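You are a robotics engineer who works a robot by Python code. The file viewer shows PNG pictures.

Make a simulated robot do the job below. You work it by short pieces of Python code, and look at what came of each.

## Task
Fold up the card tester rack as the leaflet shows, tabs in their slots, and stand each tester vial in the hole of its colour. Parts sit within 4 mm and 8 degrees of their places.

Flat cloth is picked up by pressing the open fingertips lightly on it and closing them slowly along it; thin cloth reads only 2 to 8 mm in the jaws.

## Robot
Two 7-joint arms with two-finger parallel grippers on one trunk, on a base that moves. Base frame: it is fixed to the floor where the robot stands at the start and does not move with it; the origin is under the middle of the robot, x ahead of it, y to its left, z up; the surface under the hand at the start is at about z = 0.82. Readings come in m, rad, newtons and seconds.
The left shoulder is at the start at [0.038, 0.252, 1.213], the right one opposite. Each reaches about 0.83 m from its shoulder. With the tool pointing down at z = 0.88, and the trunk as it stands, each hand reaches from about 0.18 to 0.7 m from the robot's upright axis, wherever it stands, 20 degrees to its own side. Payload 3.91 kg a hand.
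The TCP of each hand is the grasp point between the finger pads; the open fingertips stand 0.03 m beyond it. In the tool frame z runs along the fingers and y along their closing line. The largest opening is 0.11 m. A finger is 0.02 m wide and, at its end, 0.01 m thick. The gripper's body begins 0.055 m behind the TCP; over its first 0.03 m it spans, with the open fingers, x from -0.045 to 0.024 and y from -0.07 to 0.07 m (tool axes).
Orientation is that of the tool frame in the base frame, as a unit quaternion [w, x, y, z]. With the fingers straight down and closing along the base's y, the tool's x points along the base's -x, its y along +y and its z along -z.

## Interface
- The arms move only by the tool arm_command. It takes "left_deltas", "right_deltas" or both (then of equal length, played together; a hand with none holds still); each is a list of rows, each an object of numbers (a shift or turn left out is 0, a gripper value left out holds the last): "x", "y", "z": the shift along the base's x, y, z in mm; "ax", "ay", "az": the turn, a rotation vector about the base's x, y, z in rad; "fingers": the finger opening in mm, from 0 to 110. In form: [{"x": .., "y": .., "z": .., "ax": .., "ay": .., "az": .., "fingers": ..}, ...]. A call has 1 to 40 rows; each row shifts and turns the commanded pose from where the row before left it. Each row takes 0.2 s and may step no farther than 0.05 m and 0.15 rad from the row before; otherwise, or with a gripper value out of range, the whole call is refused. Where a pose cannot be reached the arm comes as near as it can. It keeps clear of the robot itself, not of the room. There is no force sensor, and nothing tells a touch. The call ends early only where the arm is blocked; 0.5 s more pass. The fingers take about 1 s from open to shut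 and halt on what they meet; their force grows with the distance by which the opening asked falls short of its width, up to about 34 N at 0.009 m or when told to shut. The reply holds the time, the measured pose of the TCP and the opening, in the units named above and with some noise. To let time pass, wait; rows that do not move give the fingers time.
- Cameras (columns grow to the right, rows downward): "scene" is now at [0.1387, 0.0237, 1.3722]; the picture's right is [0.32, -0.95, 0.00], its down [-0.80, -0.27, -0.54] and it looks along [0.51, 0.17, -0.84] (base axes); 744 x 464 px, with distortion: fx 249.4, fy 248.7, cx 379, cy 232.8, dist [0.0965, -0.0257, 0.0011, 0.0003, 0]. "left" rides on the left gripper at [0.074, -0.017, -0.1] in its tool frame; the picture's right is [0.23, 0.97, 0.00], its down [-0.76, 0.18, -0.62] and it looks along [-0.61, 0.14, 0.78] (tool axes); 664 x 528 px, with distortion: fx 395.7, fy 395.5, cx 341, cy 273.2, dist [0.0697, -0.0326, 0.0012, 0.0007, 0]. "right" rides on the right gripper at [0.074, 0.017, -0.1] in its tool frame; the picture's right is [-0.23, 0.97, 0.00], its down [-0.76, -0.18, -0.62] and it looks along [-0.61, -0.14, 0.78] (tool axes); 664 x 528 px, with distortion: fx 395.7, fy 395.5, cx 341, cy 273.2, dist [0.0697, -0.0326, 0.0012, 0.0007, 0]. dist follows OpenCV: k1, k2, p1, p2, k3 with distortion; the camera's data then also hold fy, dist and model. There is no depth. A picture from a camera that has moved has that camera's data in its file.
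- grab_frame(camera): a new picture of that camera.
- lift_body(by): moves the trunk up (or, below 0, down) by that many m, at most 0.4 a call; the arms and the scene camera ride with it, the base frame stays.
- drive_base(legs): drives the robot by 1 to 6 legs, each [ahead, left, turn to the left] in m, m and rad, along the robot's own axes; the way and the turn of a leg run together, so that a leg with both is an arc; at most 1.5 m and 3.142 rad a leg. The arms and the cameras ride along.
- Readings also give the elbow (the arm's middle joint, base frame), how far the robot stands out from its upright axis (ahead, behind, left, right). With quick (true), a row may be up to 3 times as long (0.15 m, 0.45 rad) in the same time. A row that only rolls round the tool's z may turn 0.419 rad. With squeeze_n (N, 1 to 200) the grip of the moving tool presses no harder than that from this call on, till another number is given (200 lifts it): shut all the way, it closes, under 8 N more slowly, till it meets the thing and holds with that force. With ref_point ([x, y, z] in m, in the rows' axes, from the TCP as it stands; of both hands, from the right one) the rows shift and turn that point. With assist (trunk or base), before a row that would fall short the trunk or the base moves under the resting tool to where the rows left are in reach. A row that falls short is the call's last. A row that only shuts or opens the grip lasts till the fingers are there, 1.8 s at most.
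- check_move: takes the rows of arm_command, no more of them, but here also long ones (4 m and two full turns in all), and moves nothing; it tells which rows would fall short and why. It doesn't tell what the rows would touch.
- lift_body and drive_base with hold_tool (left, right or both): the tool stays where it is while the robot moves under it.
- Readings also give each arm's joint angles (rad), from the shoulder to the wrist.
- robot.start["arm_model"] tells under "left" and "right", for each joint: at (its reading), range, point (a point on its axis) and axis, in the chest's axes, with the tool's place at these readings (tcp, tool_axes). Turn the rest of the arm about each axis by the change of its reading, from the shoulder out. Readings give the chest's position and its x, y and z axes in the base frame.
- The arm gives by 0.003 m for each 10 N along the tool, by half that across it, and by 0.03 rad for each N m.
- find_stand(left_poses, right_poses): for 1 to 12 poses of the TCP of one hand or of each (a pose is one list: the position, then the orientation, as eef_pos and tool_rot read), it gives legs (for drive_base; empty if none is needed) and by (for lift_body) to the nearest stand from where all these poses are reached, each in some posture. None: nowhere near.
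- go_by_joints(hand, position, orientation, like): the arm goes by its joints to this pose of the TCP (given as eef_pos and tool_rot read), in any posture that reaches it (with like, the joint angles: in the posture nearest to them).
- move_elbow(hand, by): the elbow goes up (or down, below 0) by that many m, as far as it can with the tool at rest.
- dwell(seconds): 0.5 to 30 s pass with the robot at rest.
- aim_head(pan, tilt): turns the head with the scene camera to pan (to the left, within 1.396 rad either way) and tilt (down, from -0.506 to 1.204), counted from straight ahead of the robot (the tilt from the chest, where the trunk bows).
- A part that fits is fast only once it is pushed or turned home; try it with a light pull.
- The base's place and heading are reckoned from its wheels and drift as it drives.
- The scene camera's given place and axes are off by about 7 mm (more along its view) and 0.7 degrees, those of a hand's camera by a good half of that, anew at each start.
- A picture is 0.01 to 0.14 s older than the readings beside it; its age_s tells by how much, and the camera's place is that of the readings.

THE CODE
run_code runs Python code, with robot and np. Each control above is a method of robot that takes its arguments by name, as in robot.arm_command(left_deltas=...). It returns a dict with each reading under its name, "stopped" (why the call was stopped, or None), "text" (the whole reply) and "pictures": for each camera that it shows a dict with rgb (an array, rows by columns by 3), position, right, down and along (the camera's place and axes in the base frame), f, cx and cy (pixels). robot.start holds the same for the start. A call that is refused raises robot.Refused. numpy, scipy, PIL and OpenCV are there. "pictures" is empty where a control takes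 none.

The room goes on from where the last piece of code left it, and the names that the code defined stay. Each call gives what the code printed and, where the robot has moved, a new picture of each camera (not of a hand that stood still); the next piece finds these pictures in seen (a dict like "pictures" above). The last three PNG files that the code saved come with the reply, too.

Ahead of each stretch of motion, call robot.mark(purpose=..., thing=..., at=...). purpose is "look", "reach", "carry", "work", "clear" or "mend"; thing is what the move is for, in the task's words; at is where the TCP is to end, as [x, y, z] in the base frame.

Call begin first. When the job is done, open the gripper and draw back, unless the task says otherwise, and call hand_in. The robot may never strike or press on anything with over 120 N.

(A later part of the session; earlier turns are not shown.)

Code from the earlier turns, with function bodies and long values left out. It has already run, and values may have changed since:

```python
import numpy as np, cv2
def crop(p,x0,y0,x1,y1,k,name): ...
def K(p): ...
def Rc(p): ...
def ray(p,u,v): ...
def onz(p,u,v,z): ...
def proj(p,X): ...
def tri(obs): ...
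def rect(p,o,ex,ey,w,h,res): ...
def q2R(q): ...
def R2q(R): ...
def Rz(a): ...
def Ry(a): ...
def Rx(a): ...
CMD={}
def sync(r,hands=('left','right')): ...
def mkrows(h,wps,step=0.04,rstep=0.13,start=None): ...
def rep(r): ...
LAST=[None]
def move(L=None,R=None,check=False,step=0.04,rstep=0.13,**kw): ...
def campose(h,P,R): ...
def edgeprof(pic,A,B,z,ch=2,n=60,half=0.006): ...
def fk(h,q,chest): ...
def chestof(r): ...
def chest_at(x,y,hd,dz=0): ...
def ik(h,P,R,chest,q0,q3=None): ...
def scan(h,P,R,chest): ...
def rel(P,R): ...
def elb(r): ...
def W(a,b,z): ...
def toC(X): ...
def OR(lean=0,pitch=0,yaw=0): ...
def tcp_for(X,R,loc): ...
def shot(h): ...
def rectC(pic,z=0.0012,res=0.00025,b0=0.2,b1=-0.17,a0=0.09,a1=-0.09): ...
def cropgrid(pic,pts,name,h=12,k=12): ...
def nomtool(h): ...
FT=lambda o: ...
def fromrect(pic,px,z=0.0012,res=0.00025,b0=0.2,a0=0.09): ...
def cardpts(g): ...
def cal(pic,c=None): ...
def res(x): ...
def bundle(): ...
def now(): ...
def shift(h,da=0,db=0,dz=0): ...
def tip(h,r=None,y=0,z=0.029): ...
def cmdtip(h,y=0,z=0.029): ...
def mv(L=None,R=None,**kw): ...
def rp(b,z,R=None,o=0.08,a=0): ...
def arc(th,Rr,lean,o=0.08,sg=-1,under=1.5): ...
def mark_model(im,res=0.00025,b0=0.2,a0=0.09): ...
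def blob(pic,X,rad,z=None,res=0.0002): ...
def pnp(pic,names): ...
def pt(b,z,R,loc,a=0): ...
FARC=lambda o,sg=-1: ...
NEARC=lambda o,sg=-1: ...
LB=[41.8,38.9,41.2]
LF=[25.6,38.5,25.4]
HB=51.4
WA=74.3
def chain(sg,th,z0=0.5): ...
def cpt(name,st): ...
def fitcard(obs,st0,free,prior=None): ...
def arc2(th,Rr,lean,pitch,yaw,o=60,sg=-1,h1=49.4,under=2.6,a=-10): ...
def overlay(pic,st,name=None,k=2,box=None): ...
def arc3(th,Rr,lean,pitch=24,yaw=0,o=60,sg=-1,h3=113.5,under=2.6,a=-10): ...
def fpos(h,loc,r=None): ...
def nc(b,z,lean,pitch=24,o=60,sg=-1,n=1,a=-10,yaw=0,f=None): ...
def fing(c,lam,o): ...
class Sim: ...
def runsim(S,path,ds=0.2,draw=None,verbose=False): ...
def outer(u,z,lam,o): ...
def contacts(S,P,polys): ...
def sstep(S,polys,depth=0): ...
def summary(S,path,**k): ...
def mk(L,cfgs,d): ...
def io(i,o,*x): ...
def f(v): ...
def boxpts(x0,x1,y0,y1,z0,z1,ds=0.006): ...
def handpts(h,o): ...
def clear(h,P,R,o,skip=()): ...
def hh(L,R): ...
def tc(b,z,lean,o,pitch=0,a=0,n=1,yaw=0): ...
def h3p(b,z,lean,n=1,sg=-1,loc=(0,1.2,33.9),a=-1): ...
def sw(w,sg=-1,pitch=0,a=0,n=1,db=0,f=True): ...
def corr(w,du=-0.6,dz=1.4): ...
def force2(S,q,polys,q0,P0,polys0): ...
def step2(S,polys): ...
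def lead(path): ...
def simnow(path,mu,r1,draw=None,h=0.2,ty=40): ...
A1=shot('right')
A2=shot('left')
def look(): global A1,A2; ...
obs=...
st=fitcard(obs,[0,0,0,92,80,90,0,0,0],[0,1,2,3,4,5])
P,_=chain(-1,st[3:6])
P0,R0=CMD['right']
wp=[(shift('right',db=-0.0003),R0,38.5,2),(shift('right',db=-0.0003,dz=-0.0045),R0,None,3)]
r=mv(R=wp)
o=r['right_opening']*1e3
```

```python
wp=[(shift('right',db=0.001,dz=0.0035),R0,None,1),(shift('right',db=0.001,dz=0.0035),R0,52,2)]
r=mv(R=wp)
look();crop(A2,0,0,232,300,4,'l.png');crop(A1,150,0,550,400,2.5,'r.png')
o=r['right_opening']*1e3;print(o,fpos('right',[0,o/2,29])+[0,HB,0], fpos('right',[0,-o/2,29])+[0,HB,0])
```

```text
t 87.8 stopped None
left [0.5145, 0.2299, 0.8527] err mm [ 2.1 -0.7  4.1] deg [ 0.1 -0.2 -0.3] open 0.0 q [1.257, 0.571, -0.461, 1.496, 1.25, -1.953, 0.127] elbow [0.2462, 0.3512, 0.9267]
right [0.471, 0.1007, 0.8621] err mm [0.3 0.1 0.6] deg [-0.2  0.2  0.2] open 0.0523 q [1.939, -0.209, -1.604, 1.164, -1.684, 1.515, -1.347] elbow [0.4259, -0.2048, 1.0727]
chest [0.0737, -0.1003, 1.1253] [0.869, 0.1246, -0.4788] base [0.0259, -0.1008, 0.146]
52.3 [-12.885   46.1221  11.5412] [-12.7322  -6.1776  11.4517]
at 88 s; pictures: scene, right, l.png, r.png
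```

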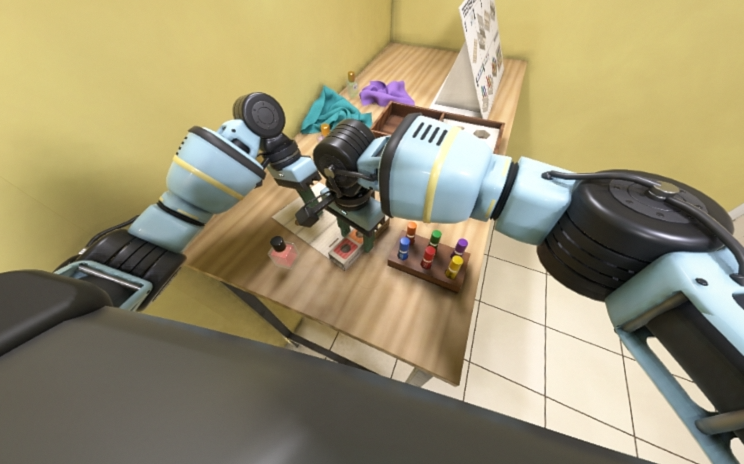

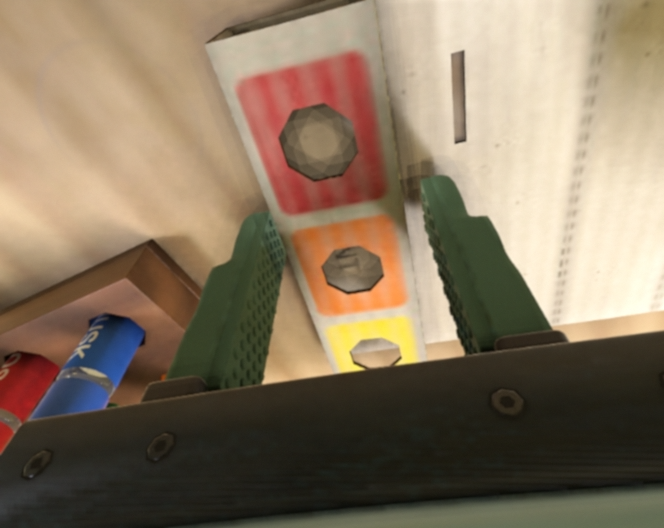

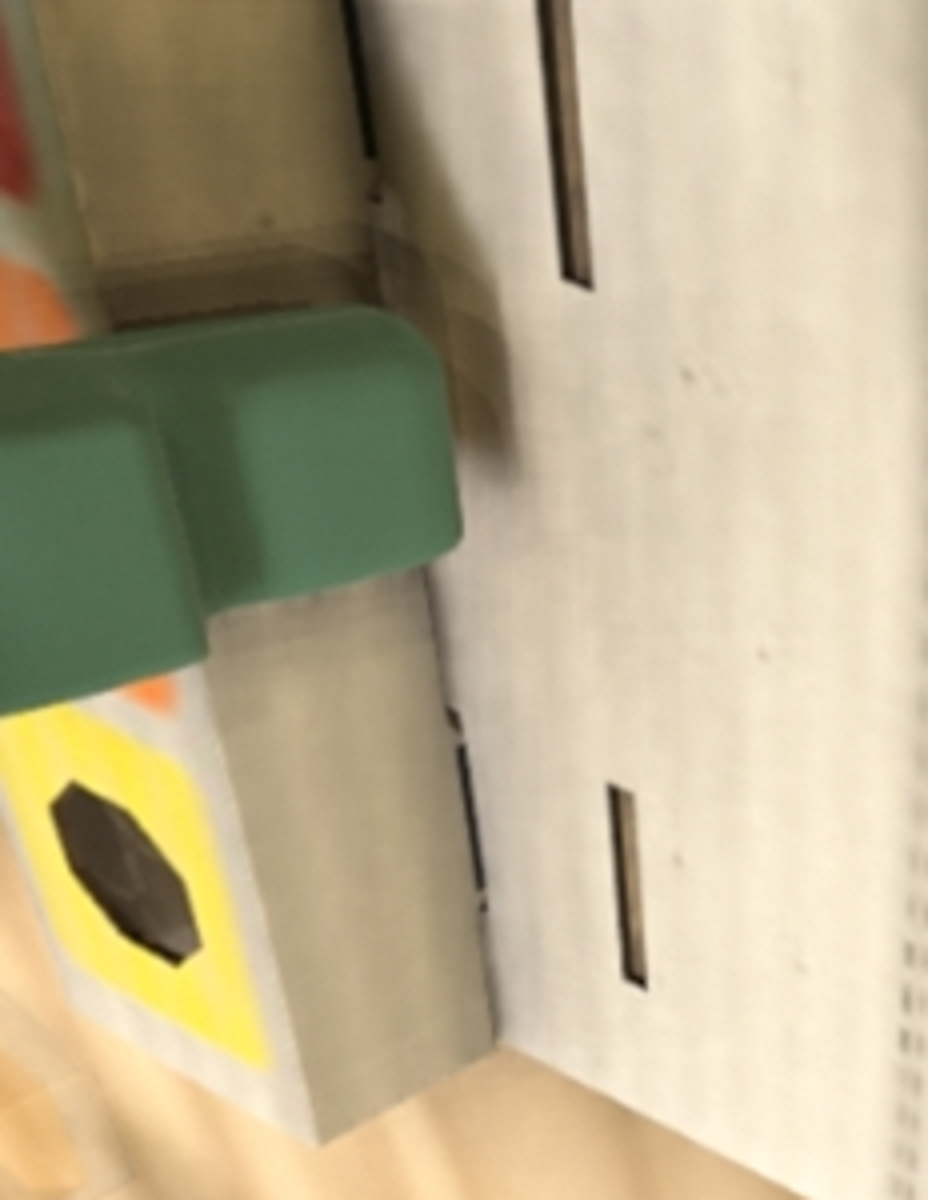

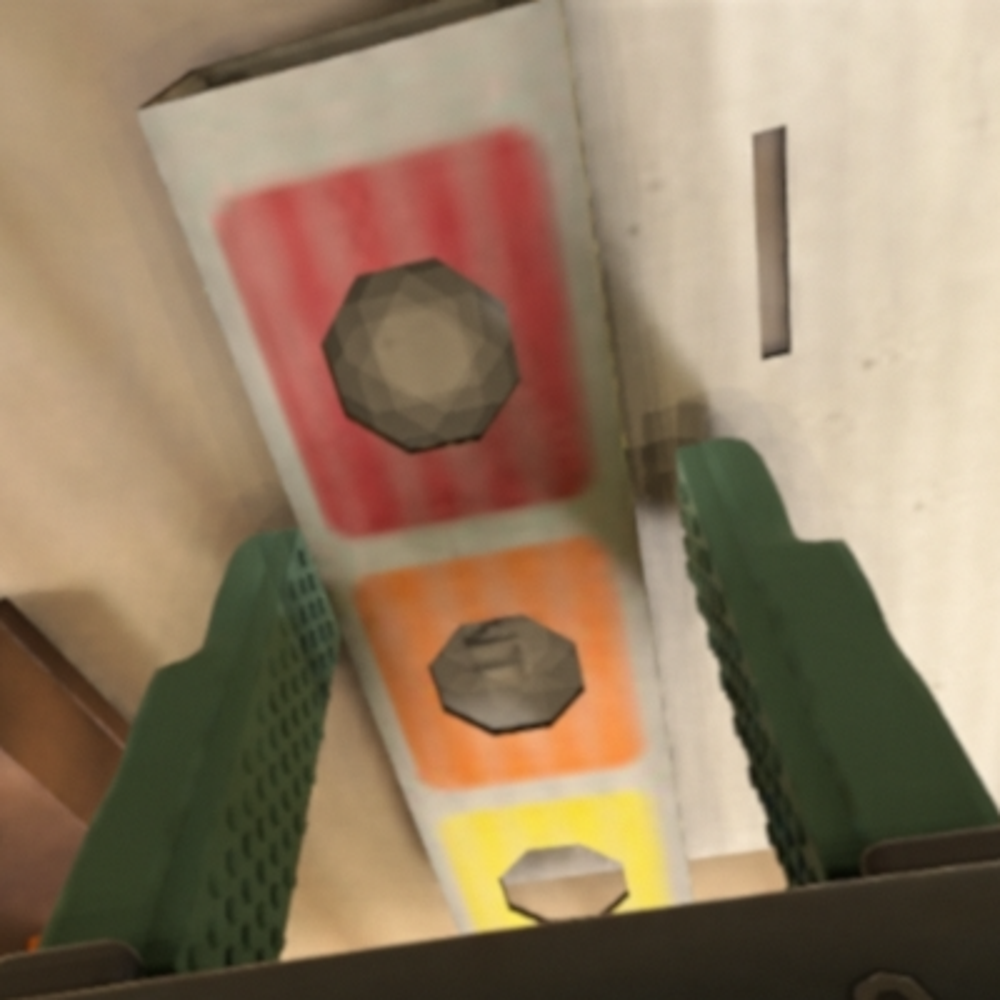

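```python
def chk(L=None,R=None):
    a={}
    for h,w in(('left',L),('right',R)):
        if w is not None: a[h+'_deltas'],_=mkrows(h,w,0.04,0.13)
    n=max(len(v) for v in a.values())
    for v in a.values(): v+= [dict(x=0.)]*(n-len(v))
    return '%d rows: '%n+robot.check_move(**a)['text']
for p,a in((25,-60),(35,-60),(45,-62),(45,-45),(55,-62)):
    w=tc(-32.2,11,0,52,pitch=p,a=a)
    q,e,pts=ik('right',w[0],w[1],chestof(LAST[0]),np.array(LAST[0]['right_joint angles']))
    print(p,a,chk(R=[w])[:400]);print('   ',q.round(2),round(e,3),pts[3].round(3),pts[5].round(3))
print(LAST[0]['stands out'],LAST[0]['trunk travel left (down, up)'])
```

```text
25 -60 3 rows: right hand would fall short: row 2, 3 (row 2: the arm would meet the robot's body; short by 0.007 m and 0.052 rad; no clear posture reaches the last pose from here; it does with the base 0.071 m ahead and 0.071 to the left; it does with the tool turned by [0.07, 0.244, 0.0] rad about the base axes; with assist the robot looks for a place from which the rows are in reach)
    [ 1.95 -0.36 -1.72  1.36 -2.03  1.68 -0.98] 0.0 [ 0.401 -0.161  1.074] [0.336 0.138 1.031]
35 -60 5 rows: right hand would fall short: row 4, 5 (row 4: the arm would meet the robot's body; short by 0.012 m and 0.122 rad; no clear posture reaches the last pose from here; it does with the base 0.071 m ahead and 0.071 to the left; it does with the tool turned by [0.192, 0.14, 0.105] rad about the base axes; with assist the robot looks for a place from which the rows are in reach)
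    [ 1.67 -0.38 -1.57  1.39 -2.5   1.95 -1.1 ] 0.024 [ 0.377 -0.158  1.001] [0.305 0.142 1.013]
45 -62 6 rows: right hand would fall short: row 4, 5, 6 (row 4: the arm would meet the robot's body; short by 0.011 m and 0.122 rad; no clear posture reaches the last pose from here; it does with the base 0.0 m ahead and 0.2 to the left; it does with the tool turned by [0.175, 0.14, 0.122] rad about the base axes; with assist the robot looks for a place from which the rows are in reach)
    [ 1.61 -0.38 -1.62  1.44 -2.7   1.99 -1.11] 0.098 [ 0.369 -0.159  0.983] [0.277 0.135 0.991]
45 -45 6 rows: right hand would fall short: row 4, 5, 6 (row 4: the arm would meet the robot's body; short by 0.008 m and 0.122 rad; no clear posture reaches the last pose from here; it does with the base 0.0 m ahead and 0.1 to the left; it does with the tool turned by [0.175, 0.14, 0.122] rad about the base axes; with assist the robot looks for a place from which the rows are in reach)
    [ 1.62 -0.38 -1.61  1.4  -2.7   1.99 -1.14] 0.055 [ 0.37  -0.159  0.985] [0.292 0.139 0.99 ]
55 -62 7 rows: right hand would fall short: row 4, 5, 6, 7 (row 4: the arm would meet the robot's body; short by 0.01 m and 0.14 rad; no clear posture reaches the last pose from here; it does with the base 0.0 m ahead and 0.2 to the left; it does with the tool turned by [0.314, 0.297, 0.297] rad about the base axes; with assist the robot looks for a place from which the rows are in reach)
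    [ 1.6  -0.38 -1.71  1.47 -2.83  1.99 -1.1 ] 0.173 [ 0.367 -0.16   0.978] [0.256 0.128 0.966]
[0.619, 0.298, 0.497, 0.317] [-0.379, 0.136]
at 88 s; pictures: scene
```

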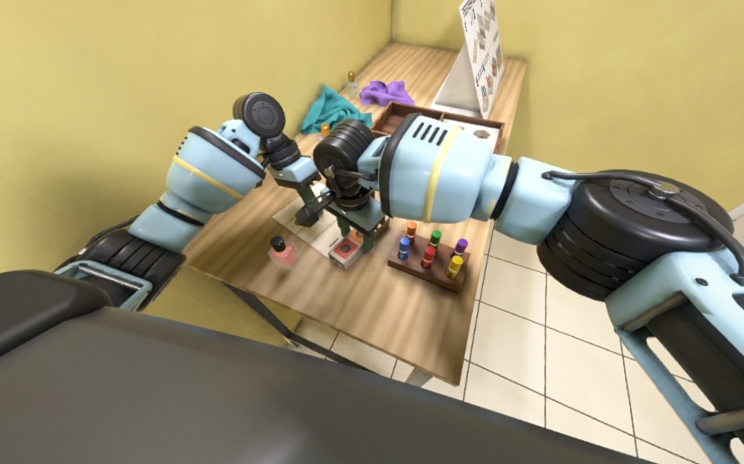

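```python
ch=chestof(LAST[0]);qL=np.array(LAST[0]['left_joint angles']);qR=np.array(LAST[0]['right_joint angles'])
def elb(w,ch=ch,q3s=(-0.46,-0.76)):
    s=''
    for q3 in q3s:
        q,e,pts=ik('left',w[0],w[1],ch,qL,q3)
        s+=' | q3 %.2f e %.3f q6 %.2f elbow %s wrist %s'%(q[2],e,q[5],pts[3].round(3),pts[5].round(3))
    return s
for nm,w in dict(now=tc(93,0,24,0,a=-8),pre=tc(120,163,38,70,a=0),grip=tc(95,128,38,70,a=0),mid=tc(125,50,20,0),tab=tc(132,8,0,0),cr=tc(128,7,-32,0),up=tc(93,47,-32,0),push=tc(80,25,0,80),over=tc(0,30,5,60),fin=tc(32,10,0,42)).items(): print(nm,elb(w))
```

```text
now  | q3 -0.46 e 0.000 q6 -1.95 elbow [0.244 0.349 0.923] wrist [0.533 0.305 1.022] | q3 -0.76 e 0.000 q6 -1.75 elbow [0.241 0.386 0.965] wrist [0.533 0.305 1.022]
pre  | q3 -0.64 e 0.034 q6 -1.99 elbow [0.274 0.389 1.028] wrist [0.554 0.375 1.156] | q3 -0.76 e 0.000 q6 -1.96 elbow [0.274 0.394 1.044] wrist [0.561 0.373 1.157]
grip  | q3 -0.55 e 0.015 q6 -1.99 elbow [0.271 0.376 0.994] wrist [0.551 0.35  1.122] | q3 -0.76 e 0.000 q6 -1.88 elbow [0.266 0.394 1.022] wrist [0.554 0.349 1.122]
mid  | q3 -0.53 e 0.010 q6 -1.99 elbow [0.261 0.366 0.962] wrist [0.544 0.321 1.077] | q3 -0.76 e 0.000 q6 -1.85 elbow [0.257 0.389 0.994] wrist [0.546 0.32  1.077]
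tab  | q3 -0.58 e 0.019 q6 -1.99 elbow [0.253 0.352 0.936] wrist [0.525 0.257 1.048] | q3 -0.76 e 0.000 q6 -1.90 elbow [0.255 0.372 0.964] wrist [0.527 0.255 1.049]
cr  | q3 -0.94 e 0.116 q6 -1.99 elbow [0.258 0.355 0.945] wrist [0.482 0.155 1.017] | q3 -1.06 e 0.067 q6 -1.99 elbow [0.269 0.36  0.965] wrist [0.488 0.149 1.017]
up  | q3 -1.18 e 0.134 q6 -1.99 elbow [0.287 0.366 1.007] wrist [0.474 0.127 1.061] | q3 -1.27 e 0.091 q6 -1.99 elbow [0.294 0.365 1.021] wrist [0.479 0.12  1.059]
push  | q3 -0.69 e 0.035 q6 -1.99 elbow [0.262 0.351 0.946] wrist [0.509 0.21  1.065] | q3 -0.76 e 0.000 q6 -1.98 elbow [0.267 0.355 0.956] wrist [0.513 0.205 1.066]
over  | q3 -0.74 e 0.038 q6 -1.99 elbow [0.276 0.327 0.936] wrist [0.493 0.152 1.069] | q3 -0.80 e 0.005 q6 -1.99 elbow [0.281 0.329 0.945] wrist [0.496 0.147 1.07 ]
fin  | q3 -0.74 e 0.040 q6 -1.99 elbow [0.266 0.332 0.93 ] wrist [0.496 0.165 1.05 ] | q3 -0.80 e 0.005 q6 -1.99 elbow [0.272 0.335 0.939] wrist [0.5   0.159 1.051]
at 88 s; pictures: none, as the robot has not moved
```

```python
print(robot.start['chest position'],robot.start['chest axes'])
cp,cR=ch;bx=np.array([0.0259,-0.1009,0]);hd=0.145
def chest_at(fw,lf,turn,up):
    Rb=Rz(np.degrees(hd));loc=Rb.inv().apply(cp-bx);Rl=Rb.inv().as_matrix()@cR
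    p0=np.array(robot.start['chest position']);R0_=np.array(robot.start['chest axes']).T
    t=up/0.09;loc=loc+(p0-loc)*t
    rv=cv2.Rodrigues(R0_@Rl.T)[0].ravel();Rl=cv2.Rodrigues(rv*t)[0]@Rl
    Rb2=Rz(np.degrees(hd+turn));return bx+Rb.apply([fw,lf,0])+Rb2.apply(loc),Rb2.as_matrix()@Rl
from scipy.spatial.transform import Rotation as Rot
def emul(w,c2):
    M=cR@c2[1].T;return (cp+M@(w[0]-c2[0]),Rot.from_matrix(M)*w[1],w[2])
Ls=dict(pre=tc(120,163,38,70,a=0),tab=tc(132,8,0,0),cr=tc(128,7,-32,0),push=tc(80,25,0,80),fin=tc(32,10,0,42))
for c in((0,0,0,0),(0,-0.05,0,0),(-0.04,0,0,0),(0,0,0,0.09),(0,-0.05,0.1,0),(0,-0.05,0.15,0.09),(0,0,0.15,0),(0,-0.03,0.1,0.05),(0,0,0.15,0.09)):
    c2=chest_at(*c);s=''
    for nm,w in Ls.items():
        for q3 in np.arange(-0.76,-2,-0.1):
            q,e,pts=ik('left',w[0],w[1],c2,qL,q3)
            if e<0.004: break
        s+=' %s q3 %.2f q4 %.2f ey %.3f e%.2f;'%(nm,q[2],q[3],pts[3][1],e)
    t=chk(R=[emul((CMD['right'][0],CMD['right'][1],52),c2)])
    print(c,s,'\n     R:',t[:150])
```

```text
[0.0191, 0.0003, 1.2194] [[0.9532, 0.0, -0.3023], [0.0, 1.0, 0.0], [0.3023, 0.0, 0.9532]]
(0, 0, 0, 0)  pre q3 -0.76 q4 1.26 ey 0.394 e0.00; tab q3 -0.76 q4 1.61 ey 0.372 e0.00; cr q3 -1.26 q4 1.77 ey 0.364 e0.00; push q3 -0.76 q4 1.72 ey 0.355 e0.00; fin q3 -0.86 q4 1.78 ey 0.343 e0.00; 
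     R: 1 rows: every row is in reach
(0, -0.05, 0, 0)  pre q3 -0.86 q4 1.16 ey 0.361 e0.00; tab q3 -0.76 q4 1.58 ey 0.347 e0.00; cr q3 -1.06 q4 1.80 ey 0.334 e0.00; push q3 -0.76 q4 1.71 ey 0.337 e0.00; fin q3 -0.76 q4 1.80 ey 0.317 e0.00; 
     R: 2 rows: right hand would fall short: row 1, 2 (row 1: the arm would meet the robot's body; short by 0.003 m and 0.0 rad; no clear posture reaches the 
(-0.04, 0, 0, 0)  pre q3 -0.86 q4 0.99 ey 0.363 e0.00; tab q3 -0.76 q4 1.41 ey 0.344 e0.00; cr q3 -1.06 q4 1.60 ey 0.327 e0.00; push q3 -0.76 q4 1.53 ey 0.330 e0.00; fin q3 -0.76 q4 1.60 ey 0.307 e0.00; 
     R: 1 rows: every row is in reach
(0, 0, 0, 0.09)  pre q3 -0.76 q4 1.08 ey 0.371 e0.00; tab q3 -0.76 q4 1.36 ey 0.338 e0.00; cr q3 -0.76 q4 1.50 ey 0.281 e0.00; push q3 -0.76 q4 1.49 ey 0.325 e0.00; fin q3 -0.76 q4 1.55 ey 0.299 e0.00; 
     R: 5 rows: every row is in reach
(0, -0.05, 0.1, 0)  pre q3 -0.96 q4 1.00 ey 0.346 e0.00; tab q3 -0.76 q4 1.46 ey 0.325 e0.00; cr q3 -1.06 q4 1.69 ey 0.316 e0.00; push q3 -0.76 q4 1.60 ey 0.314 e0.00; fin q3 -0.78 q4 1.69 ey 0.297 e0.00; 
     R: 1 rows: every row is in reach
(0, -0.05, 0.15, 0.09)  pre q3 -0.76 q4 0.61 ey 0.286 e0.00; tab q3 -0.76 q4 1.10 ey 0.275 e0.00; cr q3 -0.76 q4 1.35 ey 0.229 e0.00; push q3 -0.76 q4 1.29 ey 0.267 e0.00; fin q3 -0.76 q4 1.38 ey 0.247 e0.00; 
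     R: 5 rows: every row is in reach
(0, 0, 0.15, 0)  pre q3 -0.86 q4 1.02 ey 0.368 e0.00; tab q3 -0.76 q4 1.42 ey 0.337 e0.00; cr q3 -1.17 q4 1.60 ey 0.334 e0.00; push q3 -0.86 q4 1.54 ey 0.335 e0.00; fin q3 -0.87 q4 1.61 ey 0.311 e0.00; 
     R: 2 rows: every row is in reach
(0, -0.03, 0.1, 0.05)  pre q3 -0.76 q4 0.95 ey 0.337 e0.00; tab q3 -0.76 q4 1.34 ey 0.317 e0.00; cr q3 -0.76 q4 1.54 ey 0.264 e0.00; push q3 -0.76 q4 1.49 ey 0.305 e0.00; fin q3 -0.76 q4 1.56 ey 0.282 e0.00; 
     R: 3 rows: every row is in reach
(0, 0, 0.15, 0.09)  pre q3 -0.76 q4 0.77 ey 0.328 e0.00; tab q3 -0.76 q4 1.13 ey 0.299 e0.00; cr q3 -0.76 q4 1.31 ey 0.243 e0.00; push q3 -0.76 q4 1.29 ey 0.287 e0.00; fin q3 -0.76 q4 1.35 ey 0.262 e0.00; 
     R: 5 rows: every row is in reach
at 88 s; pictures: scene
```

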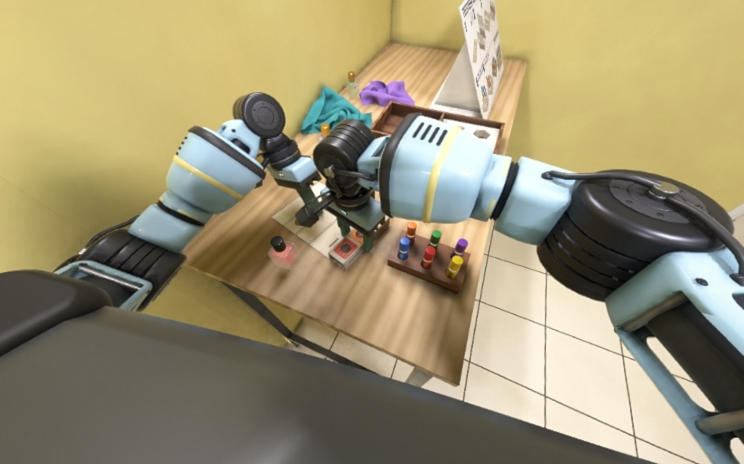

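```python
OB=[(62.5,-1),(104.5,-1),(104.5,27),(62.5,27)]
import time
def mk(rest,mu): 
    S=Sim(LB,rest,mu,hard=0.2,ty=40,obst=OB);return S
pathB=[outer(-76,4,0,70),outer(-70,4,0,70),outer(-58,20,0,70),outer(-42,35,0,70),outer(-24,46,0,70),outer(-8,52,3,70),outer(8,52,6,70),
 outer(8,52,6,47),(54,50,6,70),(52,38,4,70),(48,24,2,70),(44,14,0,66),(41,9,0,60),(40.6,8,0,50),(40.4,8,0,42.2),(40.4,4,0,42.2)]
t0=time.time()
runsim(mk((0,38,62),1.5),pathB,ds=0.3,draw='sim.png',verbose=True);print(time.time()-t0)
```

```text
(0.0, 4.0, 0, 70) [-5. 50. 62.] base 0.1 tip [-57.1  63.4] {('v', 1, 2): (0.7, np.float64(-0.3))}
(12.0, 20.0, 0, 70) [ 6. 60. 62.] base 0.1 tip [-31.5  72.3] {('v', 1, 2): (0.7, np.float64(-0.4))}
(28.0, 35.0, 0, 70) [23. 63. 62.] base 0.1 tip [-6.1 76.7] {('v', 1, 2): (0.6, np.float64(-0.3))}
(46.0, 46.0, 0, 70) [43. 69. 62.] base 0.2 tip [25.6 68.4] {('e', 1, 6, 1): (np.float64(1.5), np.float64(-0.3))}
(61.9, 55.7, 3, 70) [63. 66. 62.] base 0.1 tip [46.  59.7] {('e', 1, 6, 1): (np.float64(1.3), np.float64(-0.2))}
(77.6, 59.3, 6, 70) [81. 66. 62.] base 0.1 tip [62.  43.3] {('e', 1, 6, 1): (np.float64(1.3), np.float64(-0.1))}
(54.7, 56.9, 6, 47) [81. 66. 62.] base 0.1 tip [62.  43.3] {('e', 1, 6, 1): (np.float64(1.3), np.float64(-0.1))}
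(54, 50, 6, 70) [53. 85. 62.] base 0.2 tip [42.4 45.1] {('e', 1, 6, 1): (np.float64(3.1), np.float64(-0.9))}
(52, 38, 4, 70) [ 43. 119.  62.] base 0.2 tip [36.3 12.2] {('e', 1, 6, 1): (np.float64(3.7), np.float64(0.8))}
(48, 24, 2, 70) [ 27. 144.  47.] base 1.5 tip [35.2 -0.1] {('e', 1, 6, 1): (np.float64(6.1), np.float64(5.1)), ('v', 2, 3): (0.5, np.float64(0.1))}
(44, 14, 0, 66) [ 13. 149.  50.] base 5.6 tip [37. -0.] {('e', 1, 6, 1): (np.float64(5.2), np.float64(4.6)), ('v', 2, 3): (0.2, -0.1)}
(41, 9, 0, 60) [  4. 151.  53.] base 10.2 tip [40.3 -0. ] {('e', 1, 6, 1): (np.float64(4.9), np.float64(4.4)), ('v', 2, 3): (0.2, -0.1)}
(40.6, 8, 0, 50) [  2. 152.  53.] base 20.0 tip [49.8 -0. ] {('e', 1, 6, 1): (np.float64(4.8), np.float64(4.3)), ('v', 2, 3): (0.2, -0.1)}
(40.4, 8, 0, 42.2) [  0. 147.  64.] base 27.8 tip [53.8 -0.5] {('e', 0, 0, 2): (np.float64(6.5), np.float64(-2.1)), ('e', 1, 6, 1): (np.float64(7.1), np.float64(8.8)), ('v', 2, 3): (3.7, -1.5)}
(40.4, 4, 0, 42.2) [-23. 156.  65.] base 27.3 tip [54.7 -0.7] {('e', 0, 0, 2): (np.float64(7.3), np.float64(4.0)), ('v', 2, 3): (5.5, 2.2)}
1.7565135955810547
at 88 s; pictures: sim.png
```

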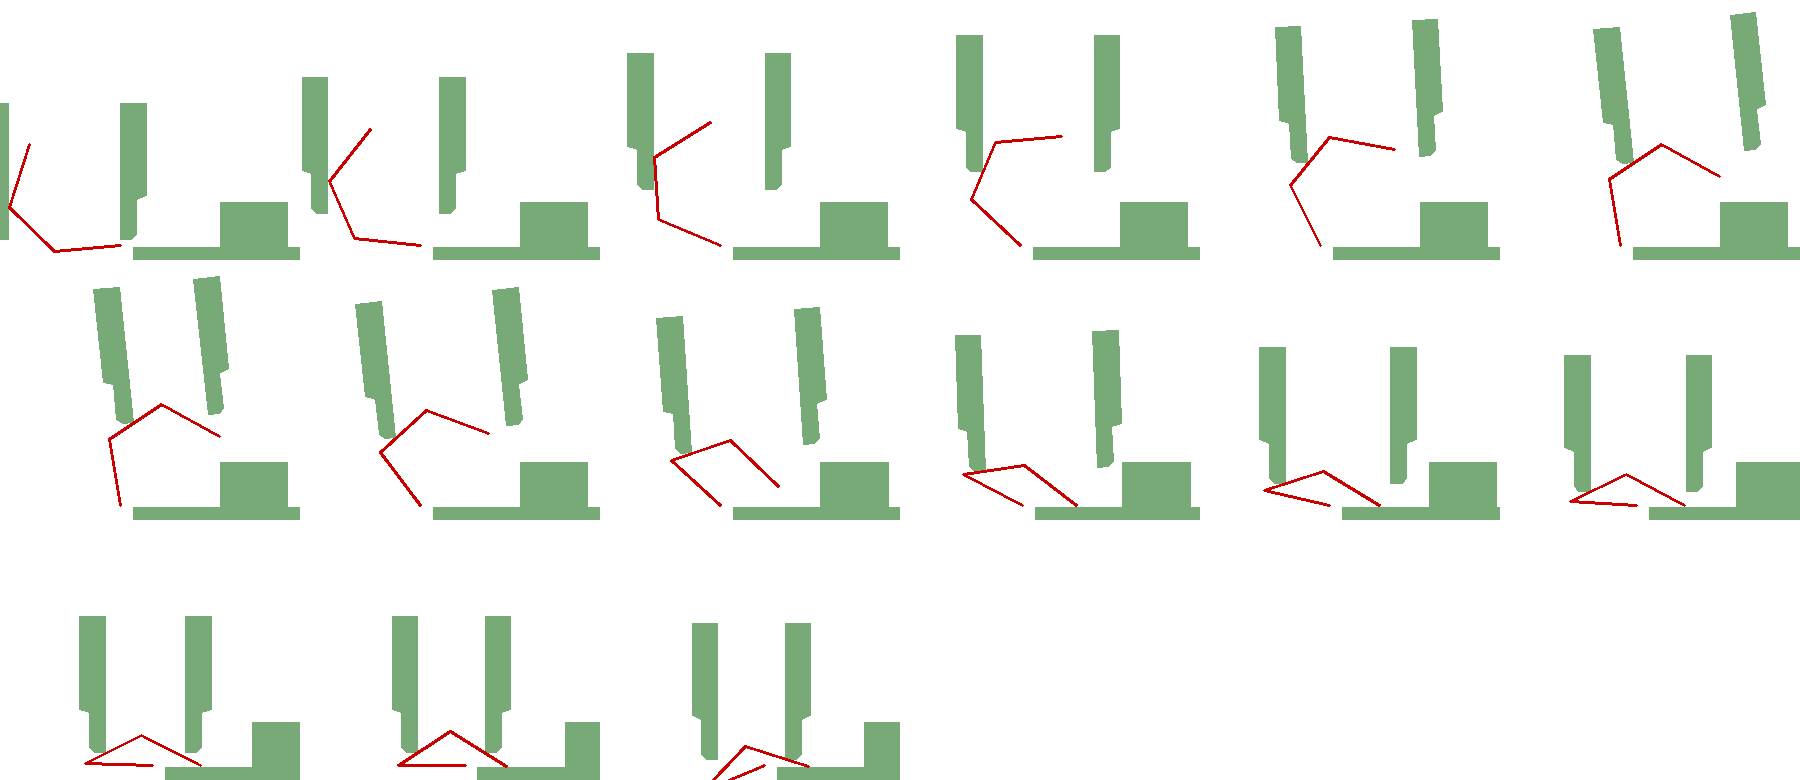

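```python
push=[outer(-76,4,0,70),outer(-70,6,0,70),outer(-60,22,0,70),outer(-44,36,0,70),outer(-26,46,0,70),outer(-8,52,3,70),outer(12,53,3,70)]
hand=[outer(12,53,3,44),io((57,40),(12,53)),(57,38,-12,58),(56,37,-8,72),(55,36,-4,86),(50,29,0,90),(46,19,0,90),(43,12,0,86),(42.5,11,0,70),(41.5,11,0,56),(40.4,11,0,42.2),(40.4,7,0,42.2)]
runsim(mk((0,38,62),1.5),push+hand,ds=0.3,draw='sim.png',verbose=True)
for rest in((0,38,62),(0,30,52),(0,45,68)):
    for mu in(0.7,1.2,2.5): print(rest,mu,summary(mk(rest,mu),push+hand))
```

```text
(0.0, 6.0, 0, 70) [-3. 48. 62.] base 0.1 tip [-56.9  64.6] {('v', 1, 2): (0.6, np.float64(-0.3))}
(10.0, 22.0, 0, 70) [ 9. 54. 62.] base 0.1 tip [-35.6  75.1] {('v', 1, 2): (0.5, np.float64(-0.2))}
(26.0, 36.0, 0, 70) [23. 60. 62.] base 0.1 tip [-9.3 78.8] {('v', 1, 2): (0.5, np.float64(-0.2))}
(44.0, 46.0, 0, 70) [41. 68. 62.] base 0.1 tip [21.7 70.8] {('e', 1, 6, 1): (np.float64(1.3), np.float64(-0.3))}
(61.9, 55.7, 3, 70) [62. 68. 62.] base 0.1 tip [45.6 58.2] {('e', 1, 6, 1): (np.float64(1.4), np.float64(-0.2))}
(81.9, 56.7, 3, 70) [86. 60. 62.] base 0.1 tip [65.4 44.3] {('e', 1, 6, 1): (np.float64(1.0), np.float64(0.1))}
(55.9, 55.3, 3, 44) [85. 60. 62.] base 0.1 tip [65.4 44.2] {('e', 1, 6, 1): (np.float64(1.0), np.float64(0.1))}
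(57, 40, -16.1, 46.8) [83. 66. 70.] base 0.1 tip [60.5 36. ] {('e', 0, 0, 2): (np.float64(0.2), np.float64(0.3)), ('e', 1, 6, 1): (np.float64(0.2), np.float64(0.3))}
(57, 38, -12, 58) [67. 81. 62.] base 0.1 tip [52.2 39.3] {('e', 1, 6, 1): (np.float64(1.8), np.float64(-0.6))}
(56, 37, -8, 72) [48. 83. 62.] base 0.1 tip [37.4 51.6] {('e', 1, 6, 1): (np.float64(1.9), np.float64(-1.0))}
(55, 36, -4, 86) [31. 74. 62.] base 0.1 tip [15.1 68.1] {('e', 1, 6, 1): (np.float64(1.5), np.float64(-1.3))}
(50, 29, 0, 90) [11. 83. 62.] base 0.2 tip [-0.2 63.4] {('e', 1, 6, 1): (np.float64(1.9), np.float64(-1.7))}
(46, 19, 0, 90) [28. 53. 62.] base 0.0 tip [-10.2  82.8] {('v', 1, 2): (0.4, -0.6)}
(43, 12, 0, 86) [33. 47. 62.] base 0.0 tip [-9.7 86.5] {('v', 1, 2): (0.3, -0.4)}
(42.5, 11, 0, 70) [39. 52. 62.] base 5.2 tip [10.2 83.9] {('v', 1, 1): (5.7, np.float64(-4.7)), ('v', 1, 2): (0.3, np.float64(-0.4))}
(41.5, 11, 0, 56) [39. 52. 62.] base 18.2 tip [23.2 83.9] {('v', 1, 1): (5.7, np.float64(-4.7)), ('v', 1, 2): (0.3, np.float64(-0.4))}
(40.4, 11, 0, 42.2) [39. 52. 62.] base 30.9 tip [35.9 83.9] {('v', 1, 1): (5.7, np.float64(-4.7)), ('v', 1, 2): (0.3, np.float64(-0.4))}
(40.4, 7, 0, 42.2) [32. 59. 62.] base 33.9 tip [35.8 79.9] {('v', 1, 1): (5.5, np.float64(-4.3)), ('v', 1, 2): (0.5, np.float64(-0.0))}
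(0, 38, 62) 0.7 -3/48/62 15/46/62 29/52/62 46/58/62 67/58/62 90/51/62 89/52/64 83/65/71 67/80/62 48/82/62 47/44/62 41/39/62 40/38/62 40/38/62 50/40/62 71/38/62 88/2/87 88/2/93 tip 40,79
(0, 38, 62) 1.2 -3/48/62 9/54/62 23/60/62 41/68/62 62/68/62 86/60/62 85/60/62 83/65/70 67/80/62 48/83/62 31/74/62 11/83/62 35/43/62 36/43/62 42/49/62 42/49/62 42/49/62 35/56/62 tip 3,81
(0, 38, 62) 2.5 -3/48/62 9/54/62 23/60/62 41/68/62 62/68/62 86/60/62 85/60/62 83/67/69 66/81/62 47/83/62 31/75/62 11/84/62 -3/91/62 -13/100/62 -6/140/62 5/156/42 5/156/42 -2/159/42 tip 33,-0
(0, 30, 52) 0.7 73/21/53 77/10/52 93/-4/52 76/30/49 88/28/41 96/30/41 71/40/62 74/51/71 73/52/73 71/53/74 68/54/76 62/59/84 58/67/91 54/76/93 53/78/93 52/78/94 54/74/99 55/78/99 tip 28,30
(0, 30, 52) 1.2 74/19/55 81/6/52 96/-7/52 48/23/52 53/27/52 68/40/52 70/25/68 68/41/52 60/35/52 52/24/52 48/23/52 48/23/52 48/23/52 48/23/52 48/23/52 50/24/52 57/30/52 57/30/52 tip 6,101
(0, 30, 52) 2.5 40/-47/90 90/-38/52 94/-38/52 61/-28/56 84/-48/52 108/-67/52 108/-67/52 113/-70/63 98/-57/61 78/-41/62 65/-34/53 57/-41/63 51/-46/76 45/-46/89 65/-81/105 82/-103/111 100/-120/110 98/-125/117 tip -29,65
(0, 45, 68) 0.7 0/46/68 11/51/68 25/57/68 42/65/68 63/65/68 86/59/68 86/59/68 84/64/71 67/80/68 48/82/68 43/50/68 37/45/68 37/45/68 37/45/68 50/45/68 71/39/70 88/2/96 88/3/101 tip 39,72
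(0, 45, 68) 1.2 0/46/68 12/51/68 26/56/68 43/64/68 64/64/68 88/56/68 88/56/68 84/64/72 68/79/68 49/82/68 32/73/68 12/82/68 34/45/68 34/45/68 39/52/68 39/52/68 39/52/68 32/59/68 tip 4,76
(0, 45, 68) 2.5 0/46/68 12/50/68 26/55/68 44/63/68 65/63/68 89/53/68 89/54/68 84/64/72 68/80/68 48/82/68 32/73/68 12/82/68 -2/89/68 -11/99/68 -4/141/68 4/153/48 4/153/48 -3/157/48 tip 31,-0
at 88 s; pictures: sim.png
```

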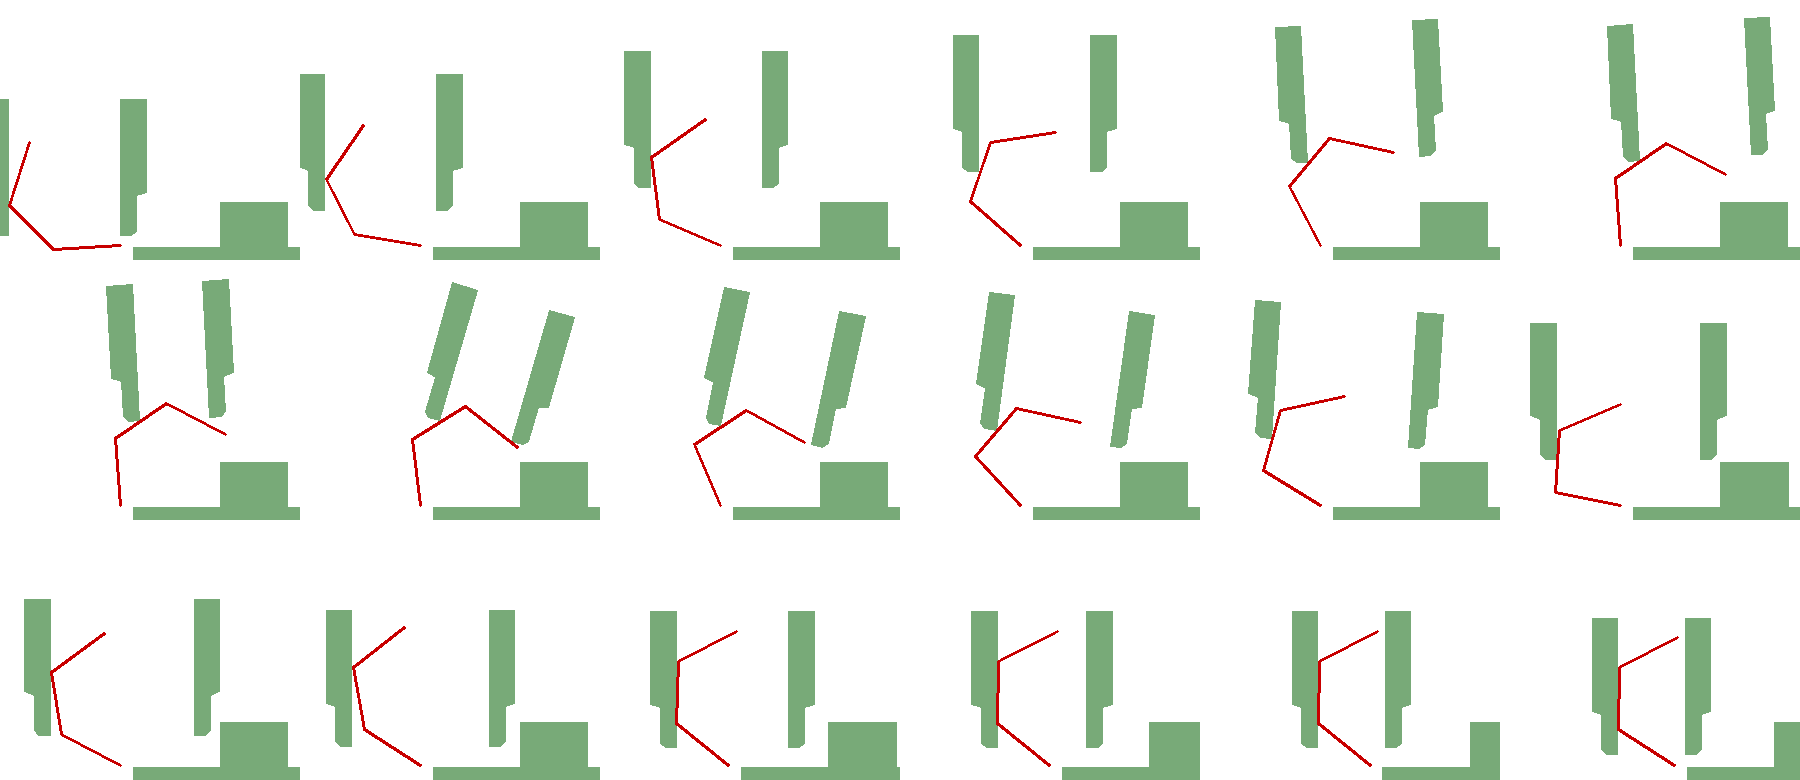

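```python
import copy
def handover(S,o0,d=9,press=9,top=3):
    """S: sim after the push; o0: outer pad end. rows of the hand-over"""
    P=np.array(S.pts(S.q));t=(P[3]-P[2])/LB[2];nrm=np.array([-t[1],t[0]]);X=P[3]-t*d+nrm
    o0=np.array(o0,float);X2=X+[0,-press]
    rows=[io(X+[0,5],o0),io(X2,o0+[0,0.5])]
    for du,dz in((-7,3),(-14,5),(-22,6),(-32,4)): rows.append(io(X2,o0+[du,dz]))
    return rows,X2
def tail(X2,d=9):
    return [(X2[0]-2,X2[1]-2,-5,92),(50,30,0,94),(46,19,0,94),(43,d+3,0,90),(42.5,d+2,0,74),(41.5,d+2,0,58),(40.4,d+2,0,42.2),(40.4,d-1.5,0,42.2)]
for rest in((0,38,62),(0,30,52),(0,45,68),(0,20,62)):
    for mu in(0.8,1.3,2.5):
        x0=-41.8-38.9*np.cos(np.radians(rest[1]))-3
        push=[outer(x0,4,0,76),outer(x0+5,6,0,76),outer(-60,22,0,76),outer(-44,36,0,76),outer(-26,46,0,76),outer(-8,52,3,76),outer(14,53,3,76)]
        S=mk(rest,mu);s1=summary(S,push);rows,X2=handover(S,(14,53))
        rows=[tuple(round(float(v),1) for v in w) for w in rows]
        s2=summary(S,lead([push[-1]]+rows+tail(X2)) if 0 else [push[-1]]+rows+tail(X2),draw='sim.png' if (rest,mu)==((0,38,62),1.3) else None)
        print(rest,mu,s1[-24:],'|',rows[1],'|',s2)
```

```text
(0, 38, 62) 0.8 58/62 91/50/62 tip 69,49 | (61.6, 44.7, -10.5, 48.4) | 91/50/62 88/58/67 80/56/62 75/49/62 68/46/62 58/45/62 46/43/62 41/38/62 41/38/62 41/38/62 46/42/62 68/38/62 88/2/85 88/2/90 tip 40,81
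(0, 38, 62) 1.3 68/62 88/58/62 tip 67,44 | (60.0, 40.1, -16.3, 47.9) | 88/58/62 85/63/69 78/60/62 73/54/62 67/47/62 57/47/62 43/47/62 39/38/62 39/38/62 39/38/62 44/45/62 46/45/62 46/45/62 39/52/62 tip 5,84
(0, 38, 62) 2.5 68/62 88/58/62 tip 67,44 | (60.0, 40.1, -16.3, 47.9) | 88/58/62 85/64/68 77/62/62 72/56/62 66/49/62 56/49/62 34/61/62 10/77/62 -4/86/62 -14/95/62 -13/129/62 5/157/40 5/157/40 -1/160/40 tip 33,-0
(0, 30, 52) 0.8 73/52 85/64/52 tip 68,47 | (60.4, 42.0, -14.0, 47.8) | 85/64/52 84/65/65 77/62/52 72/56/52 66/49/52 57/48/52 47/40/52 40/34/52 38/31/52 38/32/52 47/39/52 68/30/52 88/4/70 89/18/53 tip 49,93
(0, 30, 52) 1.3 77/52 82/70/52 tip 66,43 | (58.3, 38.9, -18.3, 46.7) | 82/70/52 81/70/65 74/67/52 68/62/52 62/57/52 53/56/52 29/66/52 36/40/52 34/38/52 34/39/52 44/46/52 45/46/52 45/46/52 39/52/52 tip 1,90
(0, 30, 52) 2.5 77/52 82/70/52 tip 66,43 | (58.3, 38.9, -18.3, 46.7) | 82/70/52 83/71/63 83/71/63 83/71/63 83/71/63 83/71/63 81/73/65 76/82/70 74/94/69 74/102/68 73/104/68 72/105/68 89/86/92 89/91/87 tip 40,1
(0, 45, 68) 0.8 65/68 88/59/68 tip 65,40 | (58.2, 36.7, -20.8, 47.2) | 86/62/68 84/66/72 77/63/68 71/57/68 65/53/68 55/53/68 41/48/68 38/45/68 38/45/68 38/45/68 43/47/68 68/45/67 88/2/97 88/3/102 tip 39,72
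(0, 45, 68) 1.3 64/68 89/55/68 tip 66,42 | (59.1, 38.5, -18.4, 47.5) | 88/58/68 85/63/72 78/60/68 73/54/68 65/51/68 56/51/68 41/49/68 40/45/68 40/45/68 40/45/68 42/49/68 43/48/68 43/48/68 36/55/68 tip 5,78
(0, 45, 68) 2.5 63/68 91/52/68 tip 67,44 | (59.9, 40.6, -15.7, 47.7) | 91/53/68 86/61/71 79/59/68 73/53/68 66/49/68 56/49/68 35/60/68 10/77/68 -5/86/68 -14/96/68 -13/129/68 4/156/43 4/156/43 -2/159/43 tip 33,-0
(0, 20, 62) 0.8 73/62 85/65/62 tip 65,40 | (57.7, 36.4, -21.4, 47.0) | 85/65/62 85/64/75 78/60/62 73/53/62 67/47/62 58/47/62 46/38/62 40/33/62 38/31/62 39/31/62 48/38/62 68/29/62 88/2/80 88/11/62 tip 44,93
(0, 20, 62) 1.3 88/62 73/82/62 tip 56,32 | (49.6, 28.8, -34.8, 43.3) | 73/82/62 74/81/74 67/78/62 61/74/62 55/70/62 45/69/62 7/82/62 26/55/62 26/50/62 26/51/62 35/56/62 35/56/62 35/56/62 29/62/62 tip 1,78
(0, 20, 62) 2.5 88/62 73/82/62 tip 56,32 | (49.6, 28.8, -34.8, 43.3) | 73/82/62 73/82/73 71/82/74 71/82/74 71/82/74 71/82/74 70/84/75 71/81/73 72/89/77 70/97/76 32/59/62 32/59/62 32/59/62 26/65/62 tip -0,76
at 88 s; pictures: sim.png
```

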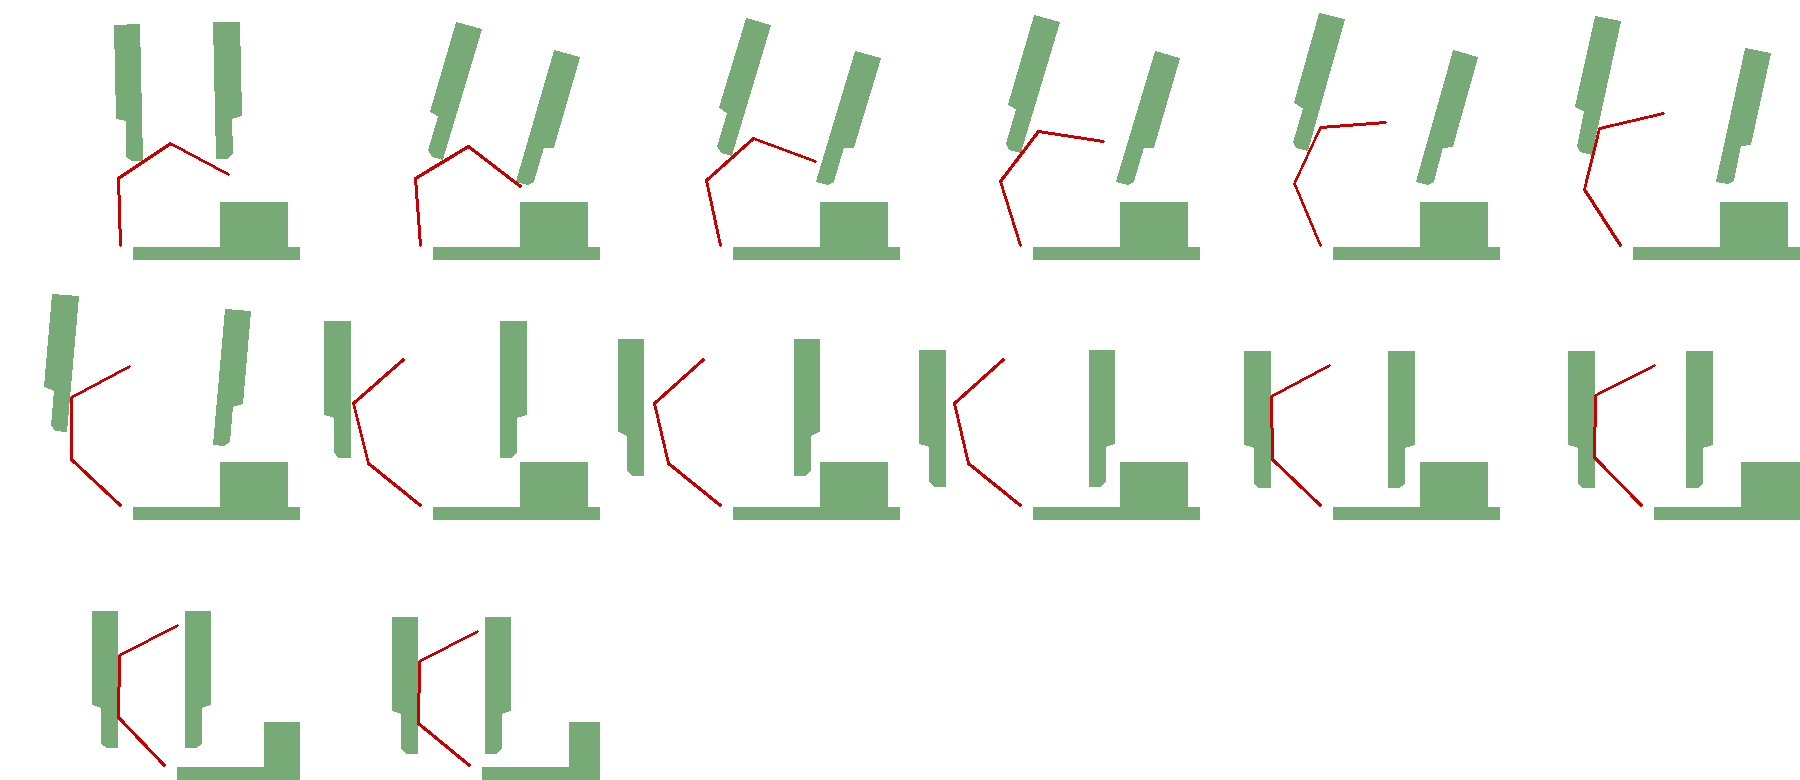

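```python
from scipy.optimize import minimize_scalar
def statics(L,rest,X,d):
    l3=L[2]-d
    def conf(t1):
        P1=np.array([-L[0]*np.cos(t1),L[0]*np.sin(t1)]);v=np.array(X)-P1;D=np.linalg.norm(v)
        c=(D*D-L[1]**2-l3**2)/(2*L[1]*l3)
        if abs(c)>=1: return None
        t3=np.arccos(c);ps=np.arctan2(v[1],-v[0])%(2*np.pi)-np.arctan2(l3*np.sin(t3),L[1]+l3*np.cos(t3))
        return np.degrees([t1,ps-t1,t3])
    def M(th):
        out=[]
        for t,r in zip(th,rest):
            e=t-r;y=40+0.25*r;out.append(e if e<y else y+0.2*(e-y))
        return np.array(out)
    def E(t1):
        th=conf(t1)
        if th is None: return 1e9
        s=0
        for t,r in zip(th,rest):
            e=t-r;y=40+0.25*r;s+=e*e/2 if e<y else y*y/2+y*(e-y)+0.1*(e-y)**2
        return s
    ts=np.radians(np.arange(10,150,0.5));t1=ts[np.argmin([E(t) for t in ts])];th=conf(t1);m=M(th)
    N=m[2]/l3;T=(m[1]-N*(l3+L[1]*np.cos(np.radians(th[2]))))/(L[1]*np.sin(np.radians(th[2])))
    return '%d/%d/%d mu%.1f'%(*th,T/max(N,1e-6))
print('front',[statics(LF,(68,0,52),X,5.5) for X in((68,25),(60,18),(54,13),(45,11))])
for rest in((38,38,62),(38,38,50),(60,0,62),(60,0,50),(60,0,40),(68,38,62),(68,38,50),(75,38,50),(60,60,50),(50,70,50),(38,80,50),(68,0,50),(68,60,62)):
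    print(rest,[statics(LB,rest,X,8) for X in((78,48),(68,42),(58,38),(50,30),(46,19),(42,10))])
```

```text
front ['126/31/52 mu23.7', '113/51/65 mu0.7', '104/66/69 mu0.5', '90/83/76 mu0.3']
(38, 38, 62) ['107/43/47 mu1062494.6', '96/56/57 mu796426.3', '86/67/65 mu6.1', '80/78/72 mu2.3', '81/87/75 mu2.1', '81/98/73 mu2.7']
(38, 38, 50) ['105/48/42 mu950122.3', '94/62/51 mu21.5', '83/72/58 mu2.3', '77/82/66 mu1.2', '76/93/68 mu1.3', '76/104/66 mu1.6']
(60, 0, 62) ['115/26/64 mu10.3', '106/37/77 mu1.1', '96/49/83 mu0.7', '88/66/86 mu0.7', '87/79/85 mu0.8', '87/90/83 mu1.1']
(60, 0, 50) ['112/31/59 mu1.8', '102/44/70 mu0.5', '91/58/74 mu0.4', '83/73/77 mu0.4', '82/86/77 mu0.5', '82/97/75 mu0.7']
(60, 0, 40) ['110/36/55 mu0.8', '98/52/62 mu0.4', '87/66/66 mu0.2', '79/79/70 mu0.2', '77/92/69 mu0.3', '78/101/69 mu0.3']
(68, 38, 62) ['108/42/49 mu913535.0', '98/52/62 mu96.0', '89/61/71 mu0.9', '85/70/81 mu0.4', '87/79/85 mu0.6', '90/88/86 mu0.8']
(68, 38, 50) ['106/47/43 mu769738.0', '96/57/56 mu1.6', '87/66/66 mu0.2', '81/75/74 mu0.2', '83/85/78 mu0.4', '84/94/78 mu0.5']
(75, 38, 50) ['106/45/45 mu606201.7', '96/56/57 mu0.9', '87/65/67 mu0.1', '82/74/76 mu0.1', '84/83/81 mu0.2', '87/91/82 mu0.3']
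(60, 60, 50) ['103/55/33 mu1245229.2', '92/66/45 mu551625.6', '81/76/54 mu2.5', '75/85/63 mu0.3', '76/94/67 mu0.5', '78/101/70 mu0.6']
(50, 70, 50) ['102/58/29 mu1489288.6', '90/71/38 mu942960.5', '79/81/47 mu574254.4', '72/91/56 mu1.8', '72/99/61 mu1.1', '74/106/63 mu1.2']
(38, 80, 50) ['101/61/25 mu1973691.4', '88/76/33 mu1360039.1', '77/86/41 mu865302.9', '69/96/49 mu605647.9', '68/105/53 mu6.0', '69/112/56 mu3.8']
(68, 0, 50) ['113/29/61 mu1.0', '104/40/74 mu0.3', '93/55/78 mu0.2', '85/70/81 mu0.3', '84/83/80 mu0.4', '84/94/78 mu0.5']
(68, 60, 62) ['105/49/40 mu1176043.8', '94/61/52 mu568277.3', '85/69/62 mu24.0', '79/78/71 mu0.6', '81/87/76 mu0.5', '84/94/78 mu0.8']
at 88 s; pictures: none, as the robot has not moved
```

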